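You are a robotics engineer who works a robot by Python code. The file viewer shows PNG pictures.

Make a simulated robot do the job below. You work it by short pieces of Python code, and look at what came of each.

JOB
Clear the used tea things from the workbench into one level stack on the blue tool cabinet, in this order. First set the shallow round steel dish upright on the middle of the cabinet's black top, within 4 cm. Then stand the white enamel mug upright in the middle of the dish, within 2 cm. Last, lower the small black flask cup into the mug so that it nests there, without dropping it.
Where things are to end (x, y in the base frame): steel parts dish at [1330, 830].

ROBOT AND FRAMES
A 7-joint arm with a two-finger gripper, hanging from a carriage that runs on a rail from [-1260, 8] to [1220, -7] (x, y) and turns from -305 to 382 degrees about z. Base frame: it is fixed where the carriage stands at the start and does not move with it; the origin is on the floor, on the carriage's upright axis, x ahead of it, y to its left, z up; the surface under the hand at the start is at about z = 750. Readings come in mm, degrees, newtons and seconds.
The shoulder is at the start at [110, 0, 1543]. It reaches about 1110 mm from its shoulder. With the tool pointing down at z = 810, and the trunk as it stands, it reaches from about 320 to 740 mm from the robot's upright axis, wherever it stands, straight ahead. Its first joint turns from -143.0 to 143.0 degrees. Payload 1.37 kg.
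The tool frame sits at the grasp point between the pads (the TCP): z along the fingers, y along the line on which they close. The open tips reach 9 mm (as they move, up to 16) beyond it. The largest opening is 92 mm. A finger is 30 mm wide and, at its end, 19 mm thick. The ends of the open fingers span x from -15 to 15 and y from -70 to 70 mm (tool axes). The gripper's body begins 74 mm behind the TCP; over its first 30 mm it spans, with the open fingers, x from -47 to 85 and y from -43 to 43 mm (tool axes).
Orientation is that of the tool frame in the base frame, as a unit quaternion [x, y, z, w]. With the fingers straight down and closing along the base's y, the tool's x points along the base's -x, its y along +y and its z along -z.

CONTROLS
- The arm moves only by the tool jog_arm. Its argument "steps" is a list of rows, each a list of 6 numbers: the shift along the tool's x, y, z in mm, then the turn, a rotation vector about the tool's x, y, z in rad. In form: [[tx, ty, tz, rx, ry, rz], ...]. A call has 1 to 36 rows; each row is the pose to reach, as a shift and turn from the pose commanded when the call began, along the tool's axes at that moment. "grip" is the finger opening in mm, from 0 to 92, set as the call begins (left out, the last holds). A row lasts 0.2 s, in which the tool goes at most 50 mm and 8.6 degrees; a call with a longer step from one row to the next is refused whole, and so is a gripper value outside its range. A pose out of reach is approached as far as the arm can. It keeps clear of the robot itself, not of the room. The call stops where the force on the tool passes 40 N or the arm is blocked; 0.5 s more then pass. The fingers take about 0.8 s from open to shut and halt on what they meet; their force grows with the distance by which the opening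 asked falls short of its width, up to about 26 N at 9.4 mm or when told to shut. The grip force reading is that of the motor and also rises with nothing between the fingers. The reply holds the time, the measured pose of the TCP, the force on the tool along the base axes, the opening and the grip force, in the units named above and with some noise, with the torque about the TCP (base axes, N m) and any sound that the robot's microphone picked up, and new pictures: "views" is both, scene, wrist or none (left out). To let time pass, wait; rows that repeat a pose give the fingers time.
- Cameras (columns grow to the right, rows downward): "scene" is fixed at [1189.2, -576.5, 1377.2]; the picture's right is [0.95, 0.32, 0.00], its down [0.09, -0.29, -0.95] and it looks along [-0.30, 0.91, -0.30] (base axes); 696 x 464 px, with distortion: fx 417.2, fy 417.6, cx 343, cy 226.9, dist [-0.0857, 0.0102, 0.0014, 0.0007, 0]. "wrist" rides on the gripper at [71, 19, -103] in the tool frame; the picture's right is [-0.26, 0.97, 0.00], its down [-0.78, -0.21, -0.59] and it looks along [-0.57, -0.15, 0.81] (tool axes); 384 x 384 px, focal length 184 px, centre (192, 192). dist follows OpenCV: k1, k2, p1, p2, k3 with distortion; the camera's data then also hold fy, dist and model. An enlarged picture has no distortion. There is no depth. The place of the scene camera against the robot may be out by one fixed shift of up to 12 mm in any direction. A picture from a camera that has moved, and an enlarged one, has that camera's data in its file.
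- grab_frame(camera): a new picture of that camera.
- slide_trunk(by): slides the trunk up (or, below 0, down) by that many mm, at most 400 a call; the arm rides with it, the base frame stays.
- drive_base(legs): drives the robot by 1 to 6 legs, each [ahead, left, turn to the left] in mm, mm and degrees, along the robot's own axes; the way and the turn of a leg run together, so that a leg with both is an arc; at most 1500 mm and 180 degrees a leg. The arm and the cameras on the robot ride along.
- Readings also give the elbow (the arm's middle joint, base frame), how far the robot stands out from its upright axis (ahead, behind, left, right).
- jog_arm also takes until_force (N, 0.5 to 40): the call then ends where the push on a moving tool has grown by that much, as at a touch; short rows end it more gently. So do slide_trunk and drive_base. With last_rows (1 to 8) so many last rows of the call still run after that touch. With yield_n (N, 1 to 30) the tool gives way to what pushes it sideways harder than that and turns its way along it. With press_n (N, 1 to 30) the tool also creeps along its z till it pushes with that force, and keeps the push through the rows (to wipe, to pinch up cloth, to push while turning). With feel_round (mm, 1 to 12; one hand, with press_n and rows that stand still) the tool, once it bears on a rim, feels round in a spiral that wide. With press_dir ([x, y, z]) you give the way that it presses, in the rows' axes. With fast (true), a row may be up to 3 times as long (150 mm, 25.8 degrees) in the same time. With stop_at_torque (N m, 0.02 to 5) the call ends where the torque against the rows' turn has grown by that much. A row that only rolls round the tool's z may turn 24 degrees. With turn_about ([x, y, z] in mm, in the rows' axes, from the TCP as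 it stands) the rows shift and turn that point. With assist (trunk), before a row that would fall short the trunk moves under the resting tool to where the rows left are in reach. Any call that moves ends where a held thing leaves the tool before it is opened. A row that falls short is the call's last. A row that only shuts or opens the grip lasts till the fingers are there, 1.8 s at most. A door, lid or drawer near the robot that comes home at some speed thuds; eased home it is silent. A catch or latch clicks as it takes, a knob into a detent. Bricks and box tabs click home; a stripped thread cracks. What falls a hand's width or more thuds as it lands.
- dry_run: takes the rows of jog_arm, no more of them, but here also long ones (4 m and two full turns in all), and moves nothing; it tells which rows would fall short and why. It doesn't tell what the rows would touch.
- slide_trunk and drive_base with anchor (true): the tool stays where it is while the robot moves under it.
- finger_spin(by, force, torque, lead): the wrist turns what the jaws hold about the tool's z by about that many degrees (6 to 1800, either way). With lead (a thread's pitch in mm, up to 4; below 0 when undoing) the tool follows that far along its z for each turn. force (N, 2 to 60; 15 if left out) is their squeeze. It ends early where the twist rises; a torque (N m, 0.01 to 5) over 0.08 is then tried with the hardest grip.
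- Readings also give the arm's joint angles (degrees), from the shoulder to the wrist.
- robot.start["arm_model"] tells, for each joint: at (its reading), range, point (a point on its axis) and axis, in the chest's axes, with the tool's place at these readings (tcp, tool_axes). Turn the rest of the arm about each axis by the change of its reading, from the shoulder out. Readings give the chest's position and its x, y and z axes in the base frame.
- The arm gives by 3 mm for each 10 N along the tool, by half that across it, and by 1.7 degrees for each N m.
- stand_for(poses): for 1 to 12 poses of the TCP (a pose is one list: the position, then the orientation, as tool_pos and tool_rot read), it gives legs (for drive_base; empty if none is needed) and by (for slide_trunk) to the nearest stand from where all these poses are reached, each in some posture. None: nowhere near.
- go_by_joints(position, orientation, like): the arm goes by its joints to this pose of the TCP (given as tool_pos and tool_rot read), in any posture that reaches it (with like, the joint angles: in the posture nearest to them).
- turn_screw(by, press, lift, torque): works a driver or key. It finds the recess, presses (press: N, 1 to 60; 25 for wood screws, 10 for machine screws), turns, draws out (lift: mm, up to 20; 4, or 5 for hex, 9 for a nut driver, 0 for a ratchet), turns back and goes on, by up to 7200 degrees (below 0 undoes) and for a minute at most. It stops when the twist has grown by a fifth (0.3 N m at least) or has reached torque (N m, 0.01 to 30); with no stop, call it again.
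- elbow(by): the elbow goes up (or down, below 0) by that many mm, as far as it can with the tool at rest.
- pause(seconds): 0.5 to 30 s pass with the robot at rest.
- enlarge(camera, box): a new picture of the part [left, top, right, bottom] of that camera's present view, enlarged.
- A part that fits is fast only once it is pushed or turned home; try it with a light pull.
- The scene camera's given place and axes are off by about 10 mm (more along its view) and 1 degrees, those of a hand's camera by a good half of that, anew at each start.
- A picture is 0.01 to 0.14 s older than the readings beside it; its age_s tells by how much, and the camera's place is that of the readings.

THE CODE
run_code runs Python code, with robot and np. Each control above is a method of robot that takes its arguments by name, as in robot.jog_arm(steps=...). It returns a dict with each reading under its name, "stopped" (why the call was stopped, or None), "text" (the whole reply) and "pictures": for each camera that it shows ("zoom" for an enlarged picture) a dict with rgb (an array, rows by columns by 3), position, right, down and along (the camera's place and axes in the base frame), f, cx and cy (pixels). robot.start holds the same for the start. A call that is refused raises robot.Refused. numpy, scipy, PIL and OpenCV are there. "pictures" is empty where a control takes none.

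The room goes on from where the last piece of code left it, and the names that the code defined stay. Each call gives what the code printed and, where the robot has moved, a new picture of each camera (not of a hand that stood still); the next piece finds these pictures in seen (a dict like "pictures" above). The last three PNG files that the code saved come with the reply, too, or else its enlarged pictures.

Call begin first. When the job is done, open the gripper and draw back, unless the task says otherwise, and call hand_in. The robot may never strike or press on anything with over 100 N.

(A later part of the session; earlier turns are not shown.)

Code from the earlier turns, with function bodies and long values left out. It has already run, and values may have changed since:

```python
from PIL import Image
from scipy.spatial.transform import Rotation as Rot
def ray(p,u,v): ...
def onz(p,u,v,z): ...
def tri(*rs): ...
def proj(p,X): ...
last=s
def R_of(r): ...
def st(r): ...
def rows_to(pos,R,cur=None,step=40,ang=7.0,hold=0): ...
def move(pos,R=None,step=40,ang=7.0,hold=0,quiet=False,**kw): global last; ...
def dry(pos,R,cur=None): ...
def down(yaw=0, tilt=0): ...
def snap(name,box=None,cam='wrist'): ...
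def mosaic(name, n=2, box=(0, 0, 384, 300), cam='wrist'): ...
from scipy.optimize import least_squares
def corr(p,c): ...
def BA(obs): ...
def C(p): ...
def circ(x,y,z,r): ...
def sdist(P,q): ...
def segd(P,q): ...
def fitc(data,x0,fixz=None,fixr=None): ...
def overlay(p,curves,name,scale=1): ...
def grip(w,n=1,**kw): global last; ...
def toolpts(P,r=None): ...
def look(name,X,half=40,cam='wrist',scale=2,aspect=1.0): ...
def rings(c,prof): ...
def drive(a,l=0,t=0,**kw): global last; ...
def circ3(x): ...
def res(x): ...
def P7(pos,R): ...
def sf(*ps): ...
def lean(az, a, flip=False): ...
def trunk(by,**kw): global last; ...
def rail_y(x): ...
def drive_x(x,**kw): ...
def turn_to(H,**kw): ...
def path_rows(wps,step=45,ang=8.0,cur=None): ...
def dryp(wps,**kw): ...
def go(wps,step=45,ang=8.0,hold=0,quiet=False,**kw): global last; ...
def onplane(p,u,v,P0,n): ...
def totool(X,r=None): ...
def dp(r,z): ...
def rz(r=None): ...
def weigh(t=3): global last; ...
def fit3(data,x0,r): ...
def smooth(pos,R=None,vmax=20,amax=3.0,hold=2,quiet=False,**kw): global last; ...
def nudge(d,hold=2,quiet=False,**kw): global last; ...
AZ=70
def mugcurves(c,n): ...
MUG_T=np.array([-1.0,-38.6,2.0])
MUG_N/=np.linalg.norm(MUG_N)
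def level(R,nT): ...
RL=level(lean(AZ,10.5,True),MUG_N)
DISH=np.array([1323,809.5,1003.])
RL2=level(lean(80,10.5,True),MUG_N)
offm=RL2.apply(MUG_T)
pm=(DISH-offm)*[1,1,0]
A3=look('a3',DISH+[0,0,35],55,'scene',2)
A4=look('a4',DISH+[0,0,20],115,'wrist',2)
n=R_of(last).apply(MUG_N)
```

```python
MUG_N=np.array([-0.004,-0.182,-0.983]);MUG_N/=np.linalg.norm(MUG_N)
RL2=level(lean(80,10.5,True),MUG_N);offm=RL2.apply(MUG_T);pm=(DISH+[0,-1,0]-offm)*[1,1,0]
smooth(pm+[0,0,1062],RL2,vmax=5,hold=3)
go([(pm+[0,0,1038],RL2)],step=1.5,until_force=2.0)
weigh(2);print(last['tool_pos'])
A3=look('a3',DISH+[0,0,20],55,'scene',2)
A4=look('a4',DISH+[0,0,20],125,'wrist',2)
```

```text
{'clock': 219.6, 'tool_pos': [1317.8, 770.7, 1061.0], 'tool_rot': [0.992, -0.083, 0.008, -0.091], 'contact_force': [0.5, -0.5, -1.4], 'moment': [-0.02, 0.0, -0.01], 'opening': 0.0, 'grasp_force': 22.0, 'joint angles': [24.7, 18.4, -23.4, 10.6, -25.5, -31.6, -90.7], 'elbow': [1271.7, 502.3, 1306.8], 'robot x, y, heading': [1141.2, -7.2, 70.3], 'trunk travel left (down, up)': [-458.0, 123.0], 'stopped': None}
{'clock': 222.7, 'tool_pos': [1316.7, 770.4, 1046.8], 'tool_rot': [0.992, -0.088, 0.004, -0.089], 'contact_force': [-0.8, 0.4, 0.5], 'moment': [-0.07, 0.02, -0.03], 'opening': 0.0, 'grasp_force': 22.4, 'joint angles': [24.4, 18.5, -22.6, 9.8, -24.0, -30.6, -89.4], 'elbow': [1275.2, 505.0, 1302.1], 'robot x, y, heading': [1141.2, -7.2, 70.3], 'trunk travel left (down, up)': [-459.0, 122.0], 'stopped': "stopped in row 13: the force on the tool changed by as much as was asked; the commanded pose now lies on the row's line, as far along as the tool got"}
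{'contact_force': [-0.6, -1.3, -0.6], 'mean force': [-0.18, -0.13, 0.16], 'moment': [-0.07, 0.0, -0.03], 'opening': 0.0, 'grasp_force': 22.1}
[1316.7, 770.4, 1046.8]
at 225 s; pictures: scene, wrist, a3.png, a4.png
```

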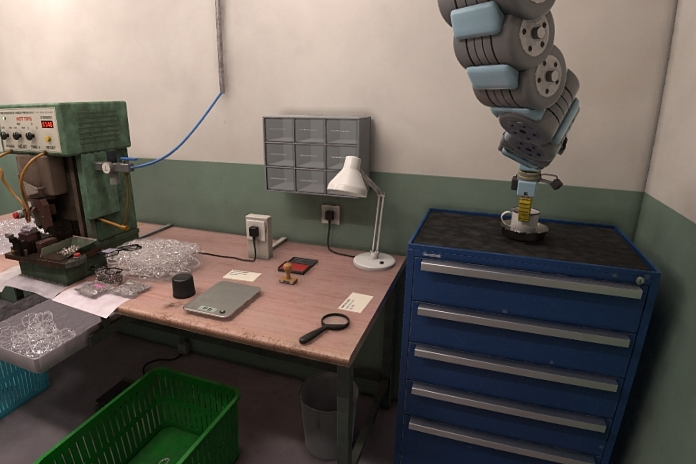

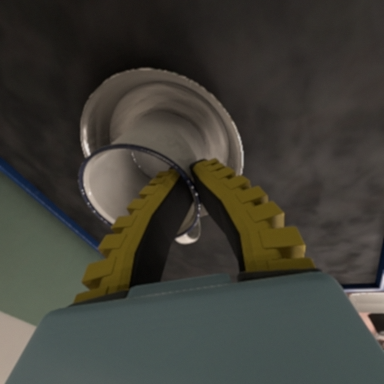

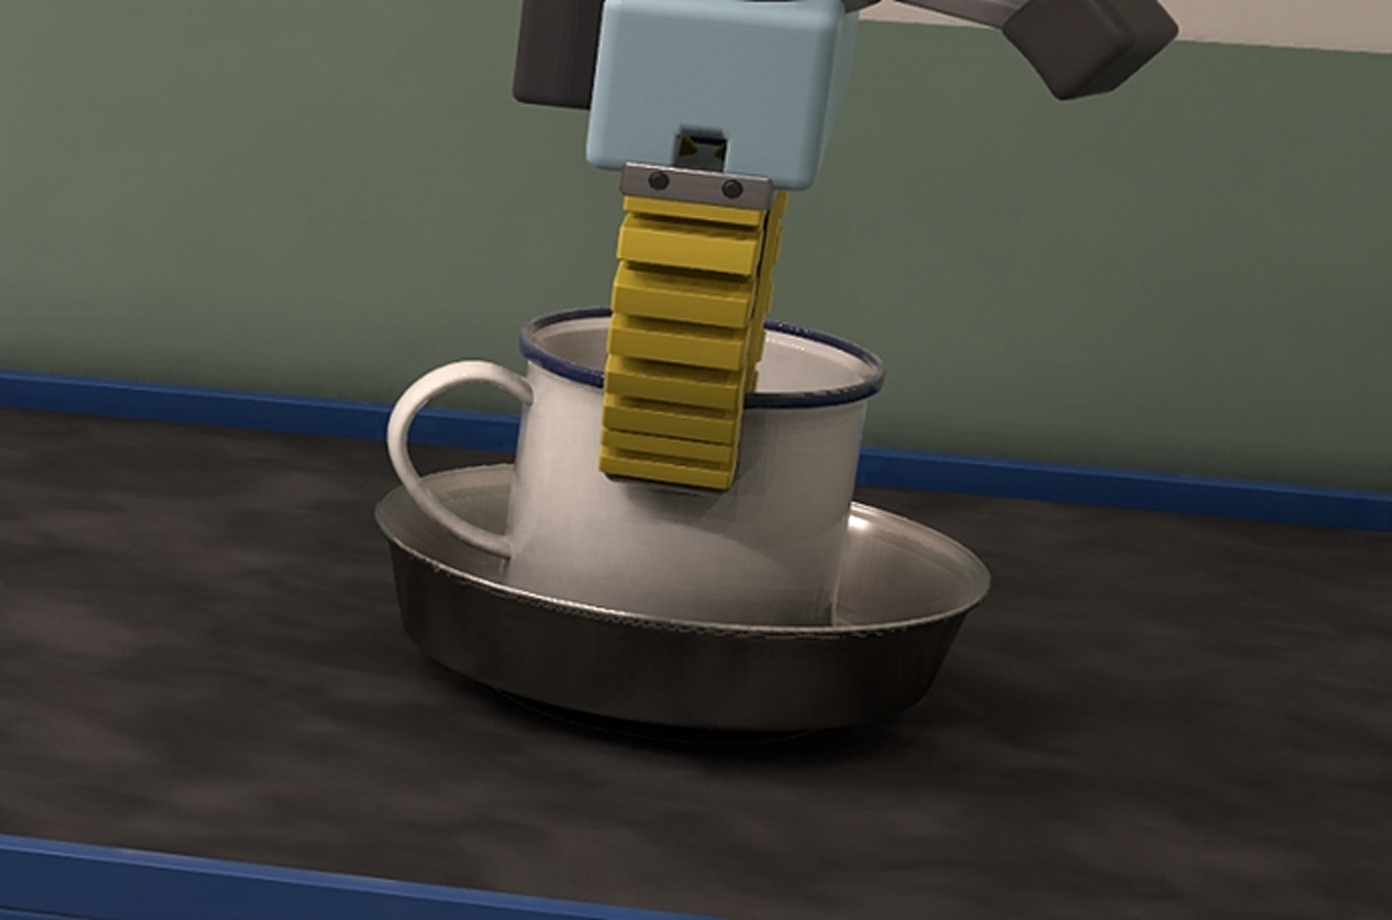

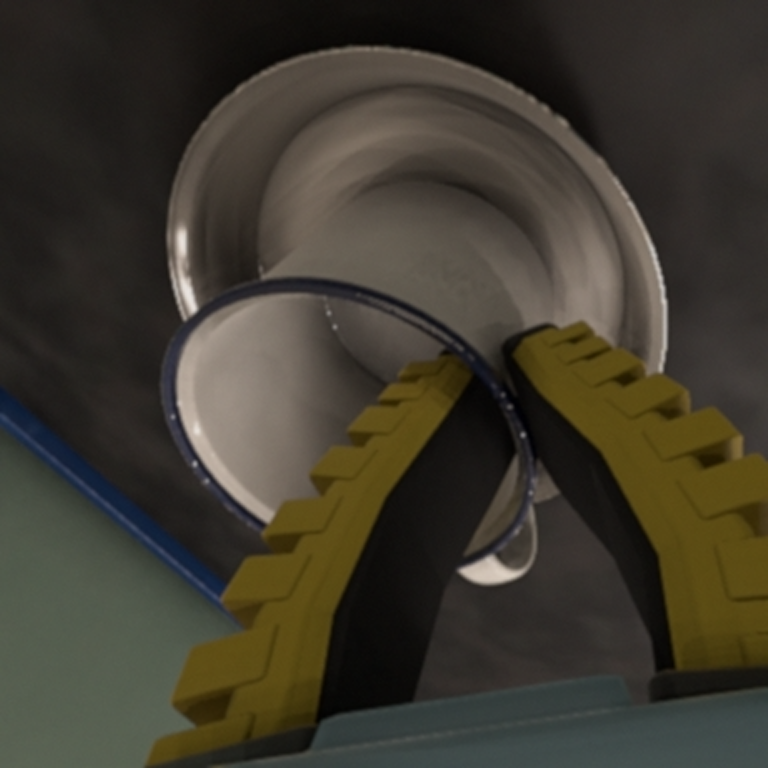

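```python
grip(12,5);print(last['opening'],last['mean force'])
grip(30,5);print(last['opening'],last['mean force'])
nudge([0,-2,30],step=5)
nudge([0,-5,50],step=15)
A3=look('a3',DISH+[0,0,20],55,'scene',2)
A4=look('a4',DISH+[0,0,20],90,'wrist',2)
```

```text
13.4 [0.09, -0.12, -0.03]
31.1 [0.16, 0.11, 0.2]
[1316.6, 768.5, 1075.2] [0.5, 1.0, 0.4] [0.06, -0.47, 0.2] [-0.03, 0.01, 0.0] 31.1 2.5 None
[1317.4, 762.7, 1124.3] [0.8, -0.2, -0.2] [-0.29, -0.49, 0.34] [-0.01, -0.01, -0.03] 31.1 2.6 None
at 231 s; pictures: scene, wrist, a3.png, a4.png
```

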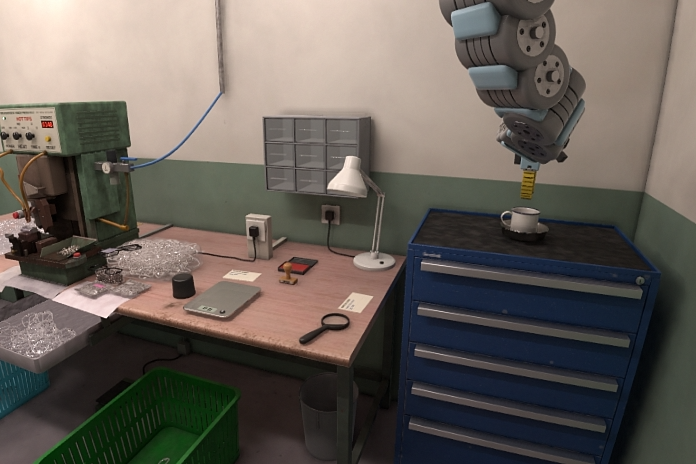

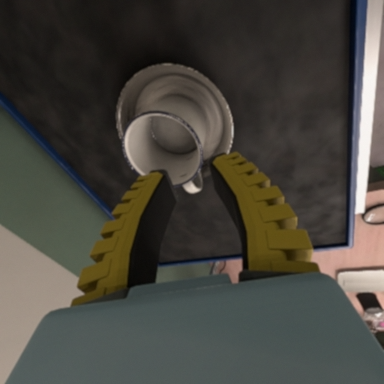

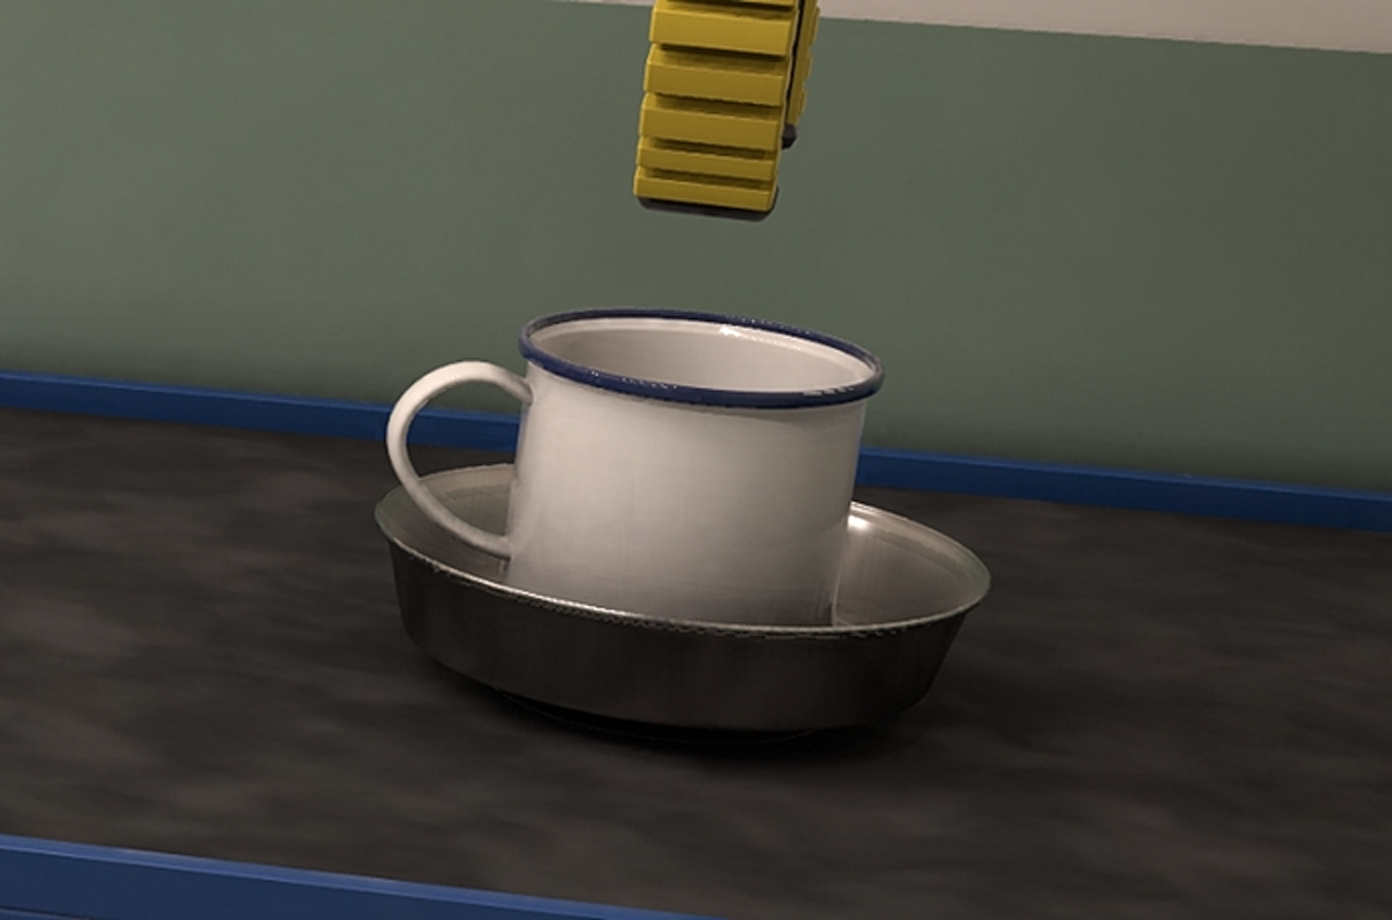

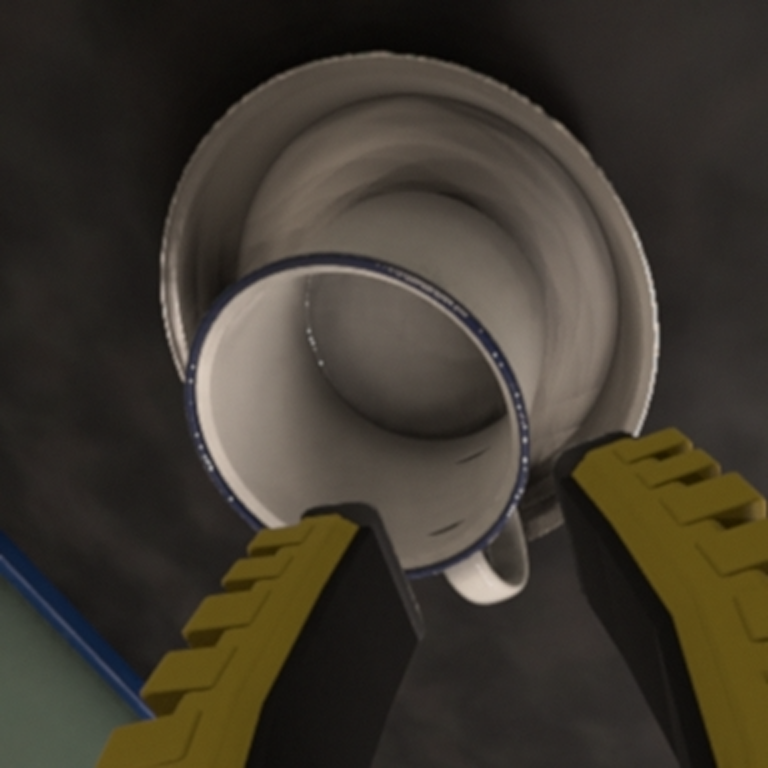

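```python
SM=A3
go([([1300,770,1150],down(150))],step=30,ang=5,grip=70)
turn_to(80)
drive_x(1218)
trunk(-60)
dryp([([1323,808,1085],down(180))])
smooth([1323,808,1090],down(180),hold=3)
E1=look('e1',[1323,808,1050],75,'wrist',2)
ES1=look('es1',[1323,808,1060],50,'scene',2)
```

```text
{'clock': 233.0, 'tool_pos': [1299.6, 772.0, 1151.3], 'tool_rot': [0.966, -0.257, 0.0, -0.001], 'contact_force': [-0.6, 0.1, -1.0], 'moment': [0.03, -0.01, -0.01], 'opening': 70.9, 'grasp_force': 1.7, 'joint angles': [24.7, 27.7, -22.9, 3.9, -5.0, -33.6, -59.8], 'elbow': [1300.3, 543.3, 1421.7], 'robot x, y, heading': [1141.2, -7.2, 70.3], 'trunk travel left (down, up)': [-459.0, 122.0], 'stopped': None}
{'clock': 234.2, 'tool_pos': [1167.1, 787.8, 1151.4], 'tool_rot': [0.985, -0.175, 0.0, -0.001], 'contact_force': [0.8, 0.6, 0.2], 'moment': [-0.03, -0.02, 0.01], 'opening': 70.9, 'grasp_force': 1.7, 'joint angles': [24.7, 27.7, -22.9, 3.9, -5.0, -33.6, -59.8], 'elbow': [1206.4, 565.2, 1421.7], 'robot x, y, heading': [1136.3, -5.7, 80.7], 'trunk travel left (down, up)': [-449.0, 132.0], 'stopped': None}
{'clock': 235.4, 'tool_pos': [1244.8, 787.3, 1150.4], 'tool_rot': [0.985, -0.175, -0.001, -0.001], 'contact_force': [0.0, -0.6, 0.7], 'moment': [0.01, -0.01, 0.02], 'opening': 70.9, 'grasp_force': 1.2, 'joint angles': [24.7, 27.7, -22.9, 4.0, -5.0, -33.6, -59.8], 'elbow': [1283.7, 563.2, 1422.4], 'robot x, y, heading': [1211.7, -9.1, 80.2], 'trunk travel left (down, up)': [-449.0, 132.0], 'stopped': None}
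{'clock': 236.8, 'tool_pos': [1244.8, 787.4, 1091.1], 'tool_rot': [0.985, -0.175, -0.001, -0.001], 'contact_force': [-0.6, -0.2, 1.1], 'moment': [0.0, -0.04, -0.02], 'opening': 70.9, 'grasp_force': 1.3, 'joint angles': [24.9, 27.8, -23.0, 3.9, -4.9, -33.5, -59.7], 'elbow': [1288.2, 562.7, 1363.6], 'robot x, y, heading': [1211.9, -9.0, 80.2], 'trunk travel left (down, up)': [-389.0, 192.0], 'stopped': None}
3 every row is in reach
{'clock': 240.4, 'tool_pos': [1322.5, 807.3, 1090.1], 'tool_rot': [1.0, 0.001, 0.0, 0.002], 'contact_force': [-0.1, -0.6, -0.2], 'moment': [-0.02, 0.01, 0.0], 'opening': 70.9, 'grasp_force': 2.0, 'joint angles': [16.8, 30.0, -13.4, 0.5, -0.1, -30.8, -89.9], 'elbow': [1320.8, 585.5, 1391.4], 'robot x, y, heading': [1211.9, -9.0, 80.2], 'trunk travel left (down, up)': [-389.0, 192.0], 'stopped': None}
at 240 s; pictures: scene, wrist, e1.png, es1.png
```

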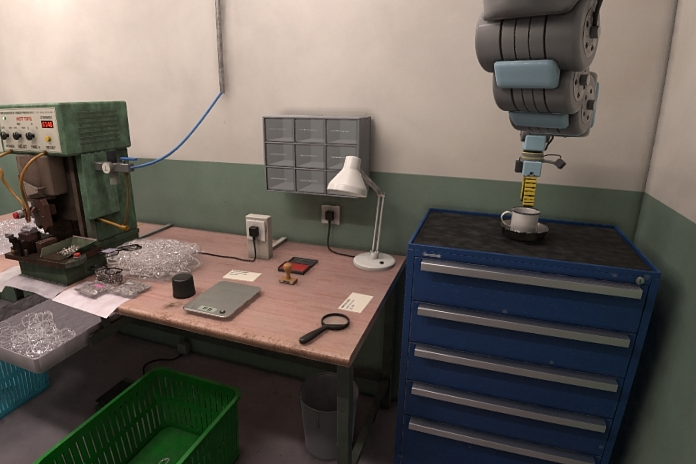

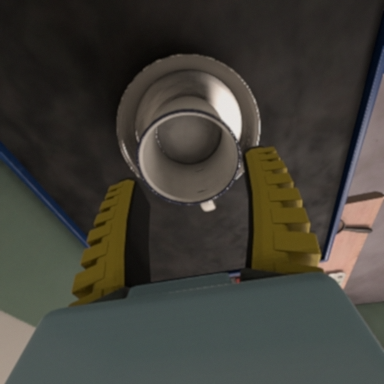

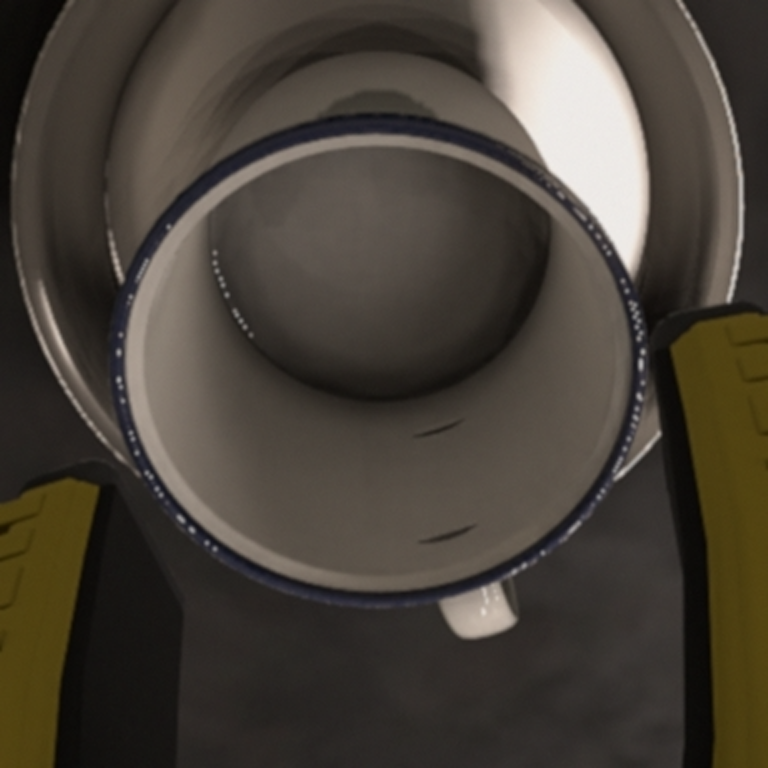

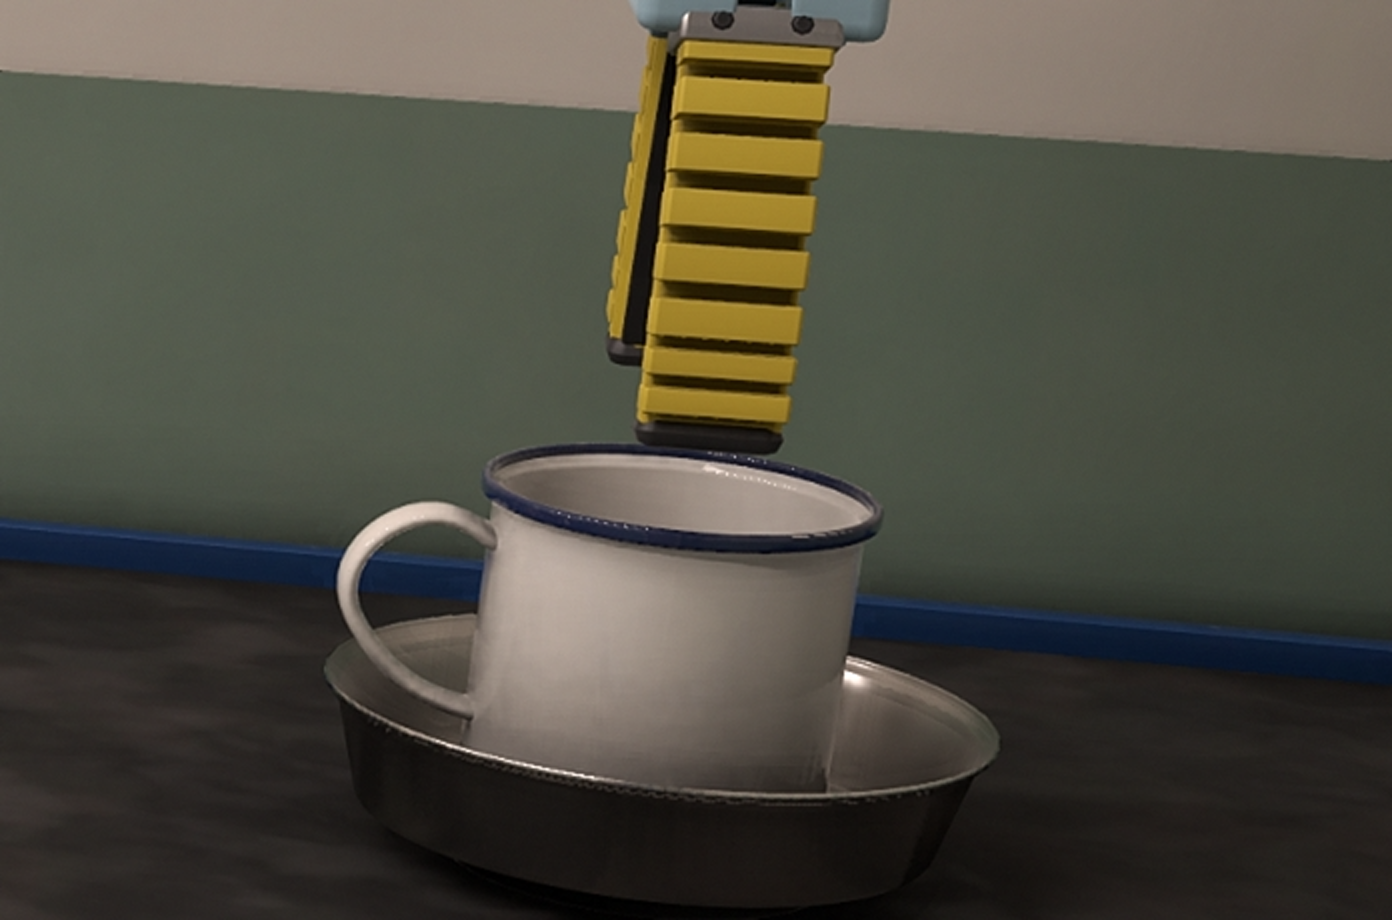

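```python
def bluefit(p,x0,r=42.8,fixz=None,band=9,show=None):
    im=p['rgb'].astype(int);m=(im[...,2]>im[...,0]+6)&(im[...,2]>im[...,1]+6)&(im.sum(2)<330)
    v,u=np.nonzero(m);q=C(p)
    D=np.outer((u-q['cx'])/q['f'],q['right'])+np.outer((v-q['cy'])/q['f'],q['down'])+q['along']
    o=q['position']
    def rad(x,D): 
        X=o+D*((x[2]-o[2])/D[:,2])[:,None];return np.hypot(X[:,0]-x[0],X[:,1]-x[1])-r,np.arctan2(X[:,1]-x[1],X[:,0]-x[0])
    x=np.array(x0,float)
    for b in (band,4,3):
        e,a=rad(x,D);k=np.abs(e)<b;Dk=D[k];bins=((a[k]+np.pi)/(2*np.pi)*36).astype(int)
        w=1/np.sqrt(np.bincount(bins,minlength=37)[bins]+20)
        x=least_squares(lambda x:np.r_[rad(x,Dk)[0]*w,0 if fixz is None else (x[2]-fixz)*50],x).x
    if show: overlay(p,[circ(*x,r)],show)
    return x
def meas(name,half=75):
    p=look(name,[1323,808,1050],half,'wrist',2);x=bluefit(p,[1323,808,1052])
    print(name,'mug',x,'tool',last['tool_pos'],'in tool',totool(x));return x,np.array(last['tool_pos']),R_of(last)
x=bluefit(E1,[1323,808,1052],show='o1');print(x,totool(x))
MS=[(x,np.array(last['tool_pos']),R_of(last))]
go([([1323,808,1090],down(90))],ang=7,hold=3,quiet=True);MS.append(meas('e2'))
ES2=look('es2',[1323,808,1060],50,'scene',2)
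go([([1323,808,1090],down(0))],ang=7,hold=3,quiet=True);MS.append(meas('e3'))
Image.fromarray(ES2['rgb']).save('es2.png')
```

```text
[1321.7  809.3 1053. ] [-0.7 -2.1 37.1]
e2 mug [1321.5  810.6 1054.1] tool [1323.4, 808.6, 1089.0] in tool [-1.8  2.  34.9]
e3 mug [1323.4  810.  1054.6] tool [1322.5, 806.6, 1090.0] in tool [-1.   3.5 35.4]
at 247 s; pictures: scene, wrist, e2.png, e3.png, es2.png
```

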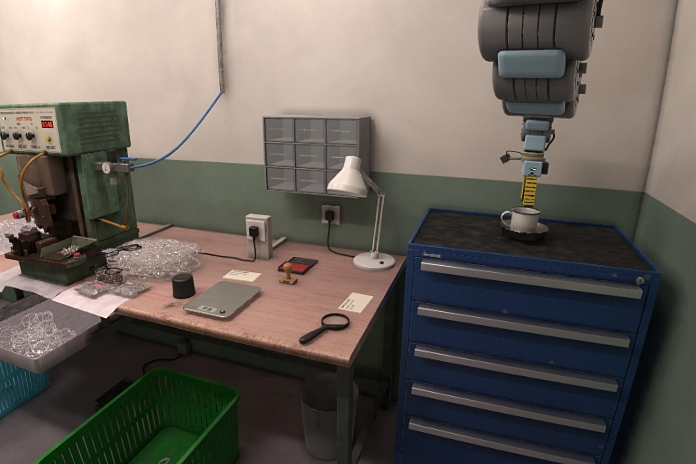

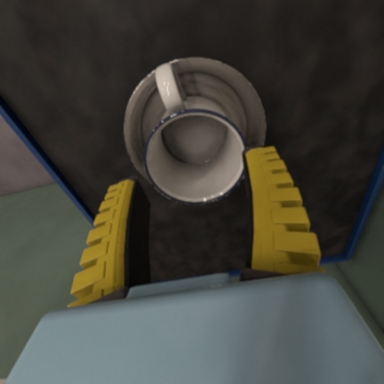

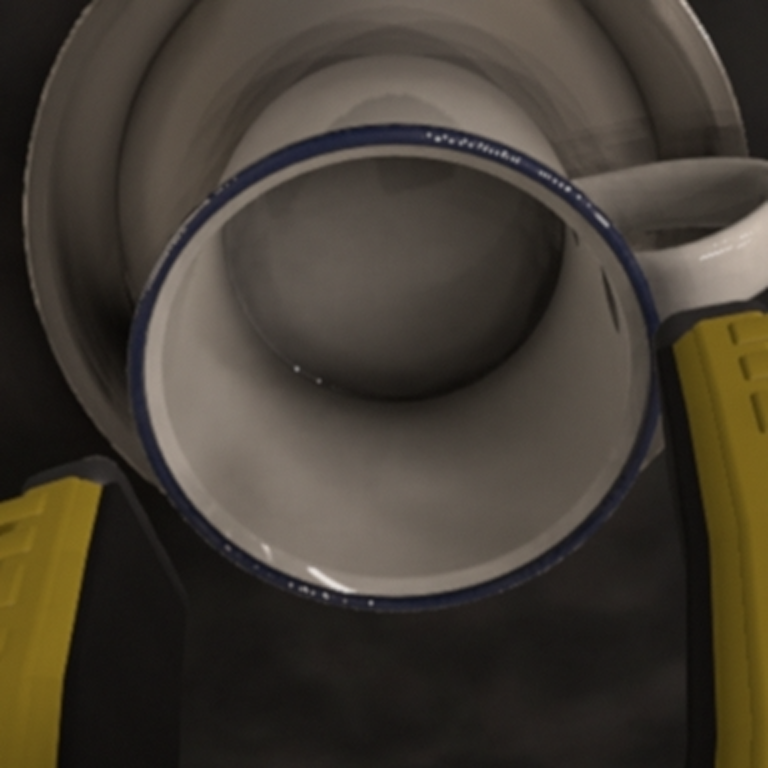

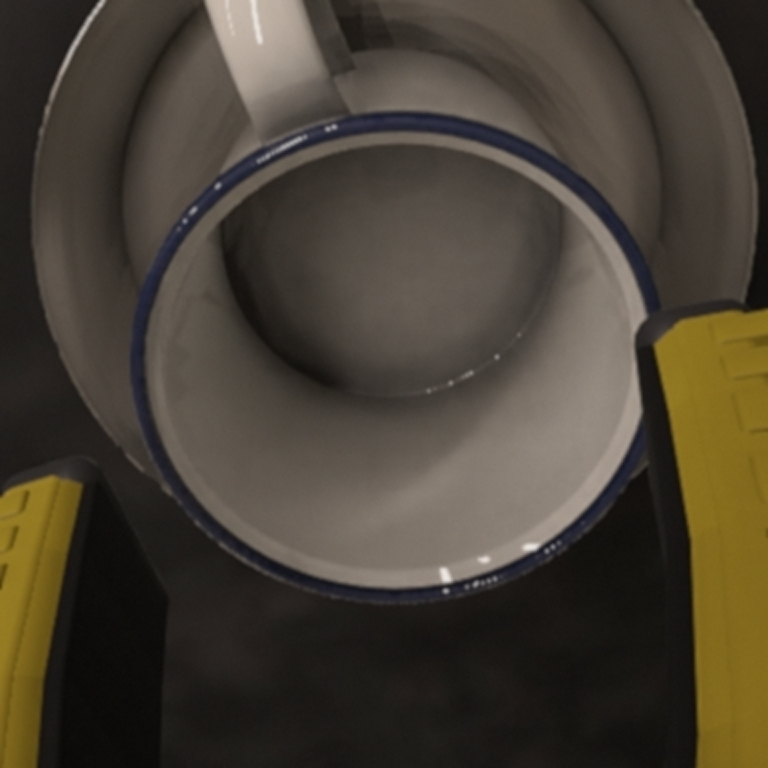

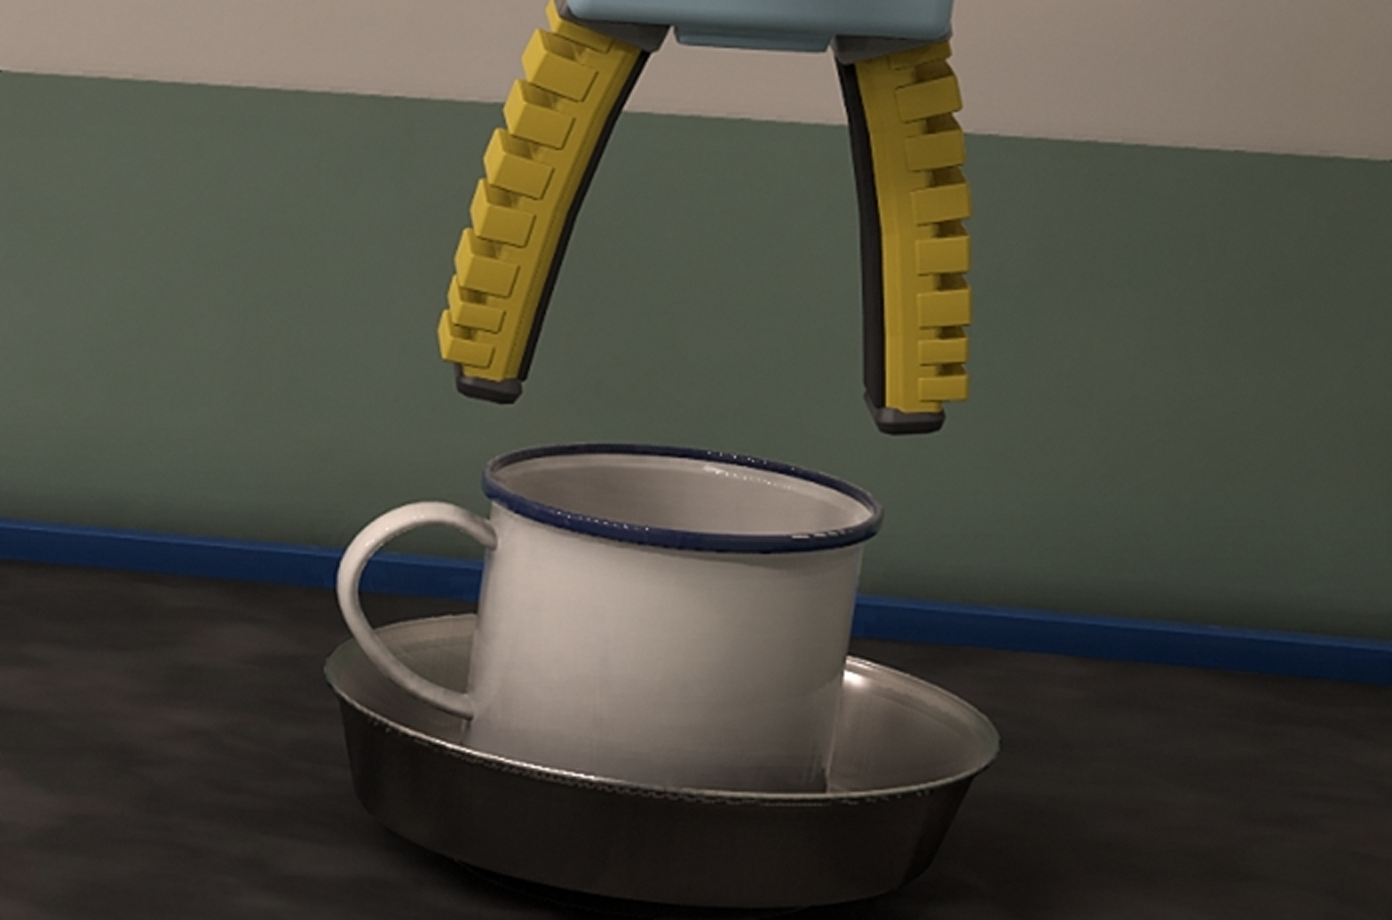

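```python
MUGC=np.array([1322.5,809.7,1054.])
trunk(60)
go([([1300,770,1150],down(160))],step=30,ang=7.5)
drive_x(1000)
turn_to(55)
drive_x(850)
turn_to(33)
drive_x(-200)
CUP=np.array([261,448,816.])
RC=down(132)
sf((CUP+[0,0,0],RC),(CUP+[0,0,100],RC))
dryp([(CUP+[60,0,200],RC),(CUP+[0,0,60],RC),(CUP,RC)])
```

```text
{'clock': 248.4, 'tool_pos': [1324.0, 805.9, 1150.9], 'tool_rot': [-0.002, 1.0, -0.003, -0.002], 'contact_force': [0.8, 1.5, -0.1], 'moment': [-0.1, 0.0, -0.03], 'opening': 70.9, 'grasp_force': 1.4, 'joint angles': [4.9, 33.1, -5.4, -5.4, 1.9, -25.9, 85.3], 'elbow': [1308.3, 602.3, 1498.4], 'robot x, y, heading': [1211.9, -9.0, 80.2], 'trunk travel left (down, up)': [-470.0, 111.0], 'stopped': None}
{'clock': 253.2, 'tool_pos': [1299.6, 770.7, 1149.2], 'tool_rot': [0.985, -0.174, 0.002, -0.004], 'contact_force': [0.5, -1.4, 0.4], 'moment': [0.0, 0.03, 0.01], 'opening': 70.9, 'grasp_force': 1.3, 'joint angles': [34.8, 30.7, -26.7, -1.0, 1.5, -29.0, -61.3], 'elbow': [1331.9, 550.7, 1462.9], 'robot x, y, heading': [1211.9, -9.0, 80.2], 'trunk travel left (down, up)': [-470.0, 111.0], 'stopped': None}
{'clock': 254.9, 'tool_pos': [1093.5, 770.8, 1149.6], 'tool_rot': [0.984, -0.177, 0.001, -0.003], 'contact_force': [-1.3, 0.3, 0.5], 'moment': [0.0, 0.01, -0.02], 'opening': 70.9, 'grasp_force': 1.7, 'joint angles': [34.8, 30.7, -26.6, -1.0, 1.5, -29.0, -61.2], 'elbow': [1122.1, 551.8, 1465.3], 'robot x, y, heading': [1006.5, -7.6, 79.9], 'trunk travel left (down, up)': [-468.0, 113.0], 'stopped': None}
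{'clock': 256.5, 'tool_pos': [1419.1, 660.9, 1149.8], 'tool_rot': [0.921, -0.39, 0.0, -0.003], 'contact_force': [0.1, -0.4, -0.1], 'moment': [0.06, 0.04, 0.0], 'opening': 70.9, 'grasp_force': 1.5, 'joint angles': [34.9, 30.7, -26.6, -1.0, 1.6, -29.0, -61.3], 'elbow': [1351.1, 448.5, 1464.1], 'robot x, y, heading': [1012.0, -5.6, 54.6], 'trunk travel left (down, up)': [-468.0, 113.0], 'stopped': None}
{'clock': 258.1, 'tool_pos': [1256.1, 658.9, 1150.2], 'tool_rot': [0.921, -0.39, 0.002, -0.003], 'contact_force': [-0.4, -0.1, 0.2], 'moment': [0.02, 0.0, -0.01], 'opening': 70.9, 'grasp_force': 2.0, 'joint angles': [34.8, 30.7, -26.6, -1.0, 1.5, -29.0, -61.2], 'elbow': [1188.9, 447.4, 1462.5], 'robot x, y, heading': [841.4, -10.6, 54.3], 'trunk travel left (down, up)': [-468.0, 113.0], 'stopped': None}
{'clock': 259.7, 'tool_pos': [1467.6, 466.9, 1149.7], 'tool_rot': [0.833, -0.554, 0.001, -0.003], 'contact_force': [-0.1, 0.6, -0.2], 'moment': [-0.01, 0.01, -0.05], 'opening': 70.9, 'grasp_force': 1.2, 'joint angles': [34.8, 30.7, -26.6, -1.0, 1.5, -29.0, -61.2], 'elbow': [1330.5, 292.9, 1463.9], 'robot x, y, heading': [846.2, -7.1, 33.4], 'trunk travel left (down, up)': [-468.0, 113.0], 'stopped': None}
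{'clock': 265.1, 'tool_pos': [446.1, 460.5, 1150.0], 'tool_rot': [0.827, -0.562, 0.003, -0.003], 'contact_force': [-0.7, 0.2, 0.2], 'moment': [-0.01, -0.02, -0.03], 'opening': 70.9, 'grasp_force': 1.4, 'joint angles': [34.8, 30.7, -26.6, -1.0, 1.5, -29.0, -61.2], 'elbow': [302.6, 289.4, 1465.6], 'robot x, y, heading': [-189.2, 2.3, 32.3], 'trunk travel left (down, up)': [-468.0, 113.0], 'stopped': None}
legs: [[28.9, -18.8, 0.0]] by: -100.0
11 every row is in reach
at 265 s; pictures: scene, wrist
```

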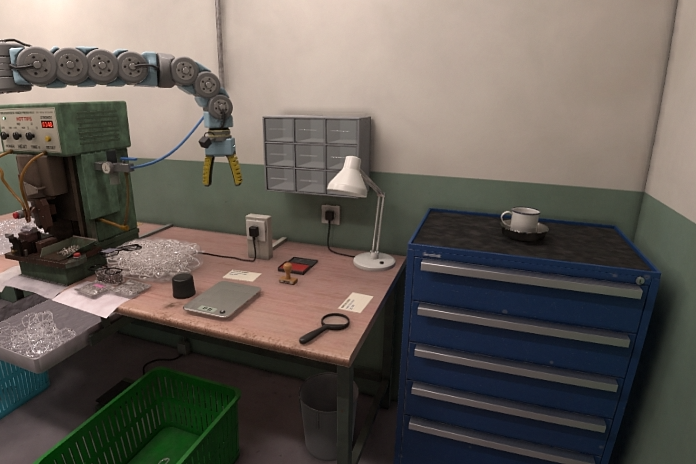

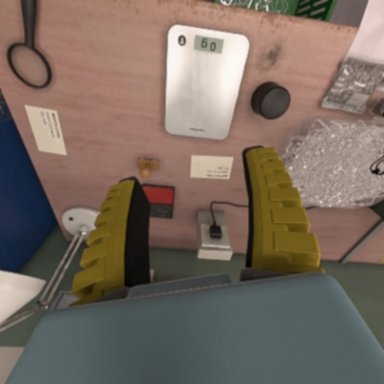

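```python
go([(CUP+[70,20,150],RC)],step=30,ang=6,grip=80)
go([(CUP+[0,0,60],RC)],step=20,hold=3)
print(last['stands out'])
K3=look('k3',CUP-[0,0,25],60,'wrist',2)
KS=look('ks',CUP+[0,0,10],35,'scene',2)
```

```text
{'clock': 267.1, 'tool_pos': [332.8, 469.2, 967.5], 'tool_rot': [0.914, -0.406, 0.001, -0.001], 'contact_force': [0.4, 0.1, 0.8], 'moment': [-0.01, 0.03, 0.0], 'opening': 80.5, 'grasp_force': 1.0, 'joint angles': [32.7, 27.8, -29.6, -7.6, -6.8, -18.8, -69.8], 'elbow': [251.8, 315.0, 1369.7], 'robot x, y, heading': [-189.5, 2.4, 32.3], 'trunk travel left (down, up)': [-468.0, 113.0], 'stopped': None}
{'clock': 269.0, 'tool_pos': [258.6, 446.3, 876.2], 'tool_rot': [0.914, -0.406, 0.0, 0.0], 'contact_force': [0.2, -0.1, 0.0], 'moment': [0.01, 0.0, 0.03], 'opening': 80.5, 'grasp_force': 1.0, 'joint angles': [26.2, 26.5, -27.3, -11.8, -14.3, -12.5, -60.6], 'elbow': [222.5, 332.5, 1318.2], 'robot x, y, heading': [-189.5, 2.4, 32.3], 'trunk travel left (down, up)': [-468.0, 113.0], 'stopped': None}
[681.0, 140.0, 205.0, 143.0]
at 269 s; pictures: scene, wrist, k3.png, ks.png
```

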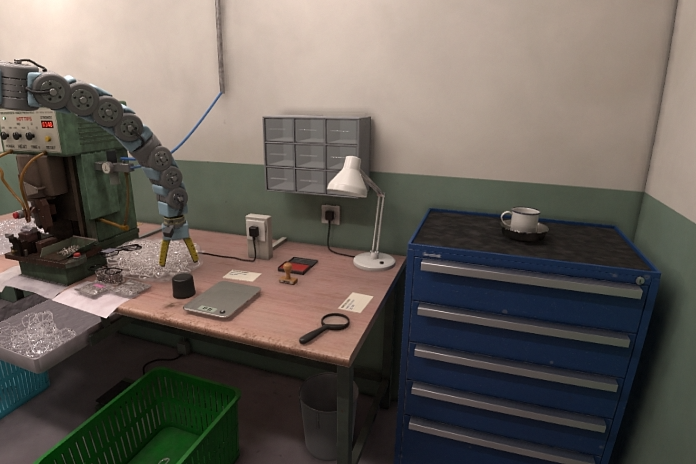

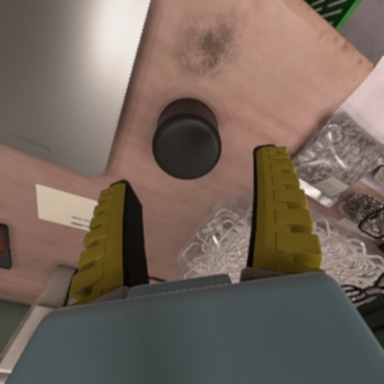

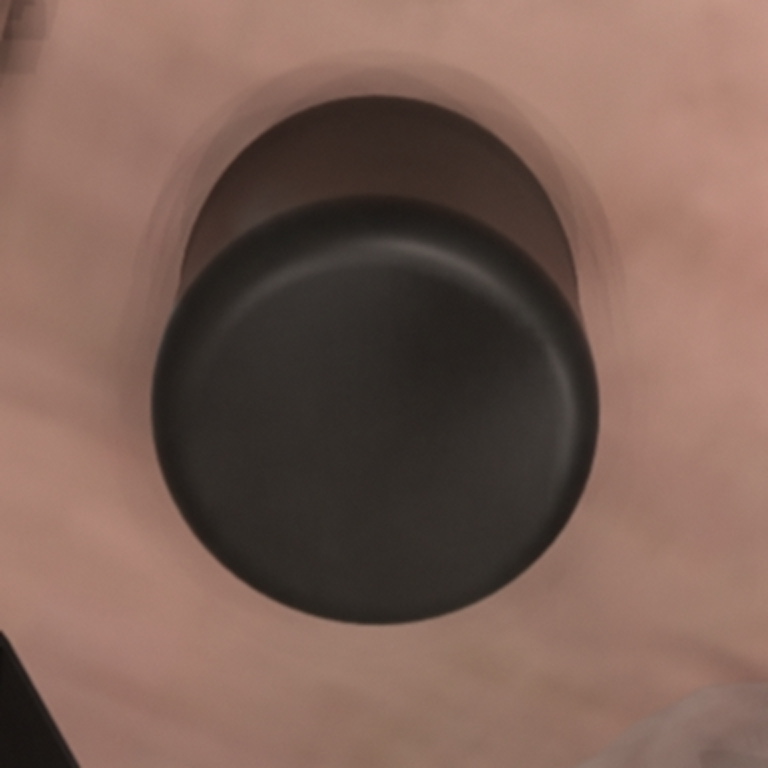

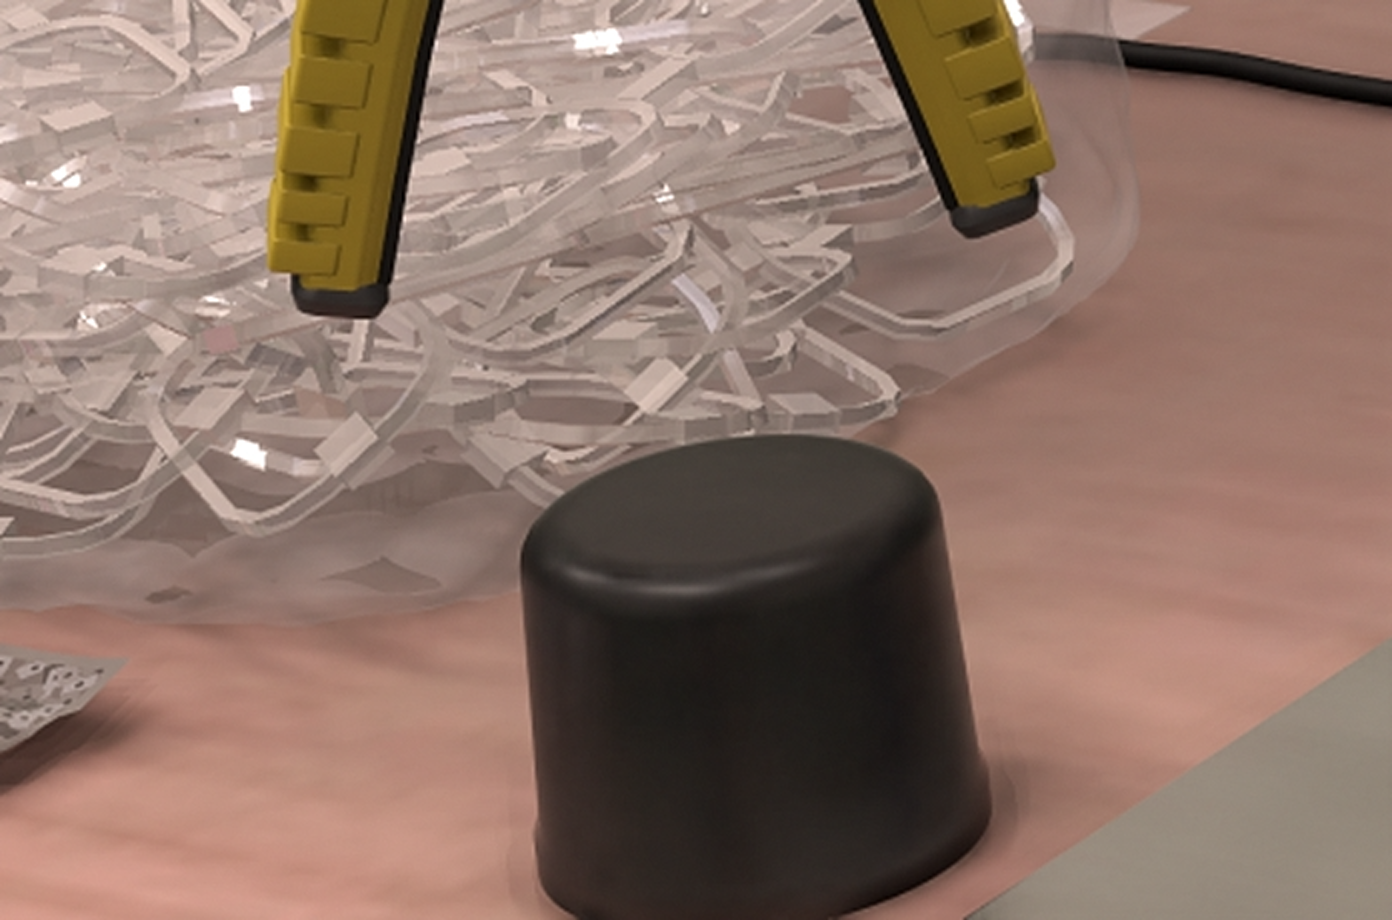

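```python
c1=fitc([(K3,[(151,410),(220,565),(380,626),(535,565),(600,410)])],[261,448,811,33.7],fixr=33.7,fixz=811.5)
c2=fitc([(K3,[(182,270),(240,152),(378,95),(520,158),(577,280)])],[261,448,751,37.5],fixz=751.5)
bias=R_of(last).apply([-0.85,0.3,0])
CUP=np.array([*((c1[:2]+c2[:2])/2-bias[:2]),816.]);print(CUP)
go([(CUP+[0,0,28],RC)],step=8,hold=3,grip=36)
go([(CUP+[0,0,5],RC)],step=1.2,until_force=1.5)
weigh(1.5);ZT=last['tool_pos'][2];print(ZT)
KS=look('ks',CUP+[0,0,-5],30,'scene',2)
```

```text
[261.8 448.7 811.5  33.7] res [-0.6 -0.1  0.1 -0.2 -0.5 -0.1 -0.4]
[261.4 449.9 751.5  38. ] res [ 0.  -0.4  0.9 -0.9  0.3  0. ]
[262.4 448.9 816. ]
{'clock': 270.7, 'tool_pos': [261.1, 448.7, 843.3], 'tool_rot': [0.914, -0.406, 0.0, 0.0], 'contact_force': [-0.8, 0.4, -0.2], 'moment': [-0.01, -0.04, 0.01], 'opening': 37.8, 'grasp_force': 2.4, 'joint angles': [22.3, 24.1, -22.9, -9.9, -20.1, -13.2, -62.0], 'elbow': [216.9, 328.4, 1281.4], 'robot x, y, heading': [-189.5, 2.4, 32.3], 'trunk travel left (down, up)': [-468.0, 113.0], 'stopped': None}
{'clock': 273.4, 'tool_pos': [263.3, 449.0, 832.4], 'tool_rot': [0.914, -0.405, 0.0, 0.0], 'contact_force': [-0.7, -0.6, -0.6], 'moment': [0.01, -0.06, 0.01], 'opening': 36.6, 'grasp_force': 2.0, 'joint angles': [21.2, 23.2, -21.6, -9.1, -21.6, -13.5, -63.0], 'elbow': [216.1, 326.9, 1271.3], 'robot x, y, heading': [-189.5, 2.4, 32.3], 'trunk travel left (down, up)': [-468.0, 113.0], 'stopped': "stopped in row 11: the force on the tool changed by as much as was asked; the commanded pose now lies on the row's line, as far along as the tool got"}
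{'contact_force': [0.3, 0.6, -0.2], 'mean force': [-0.04, -0.06, 0.56], 'moment': [0.03, 0.02, 0.0], 'opening': 37.2, 'grasp_force': 2.3}
832.5
at 275 s; pictures: scene, wrist, ks.png
```

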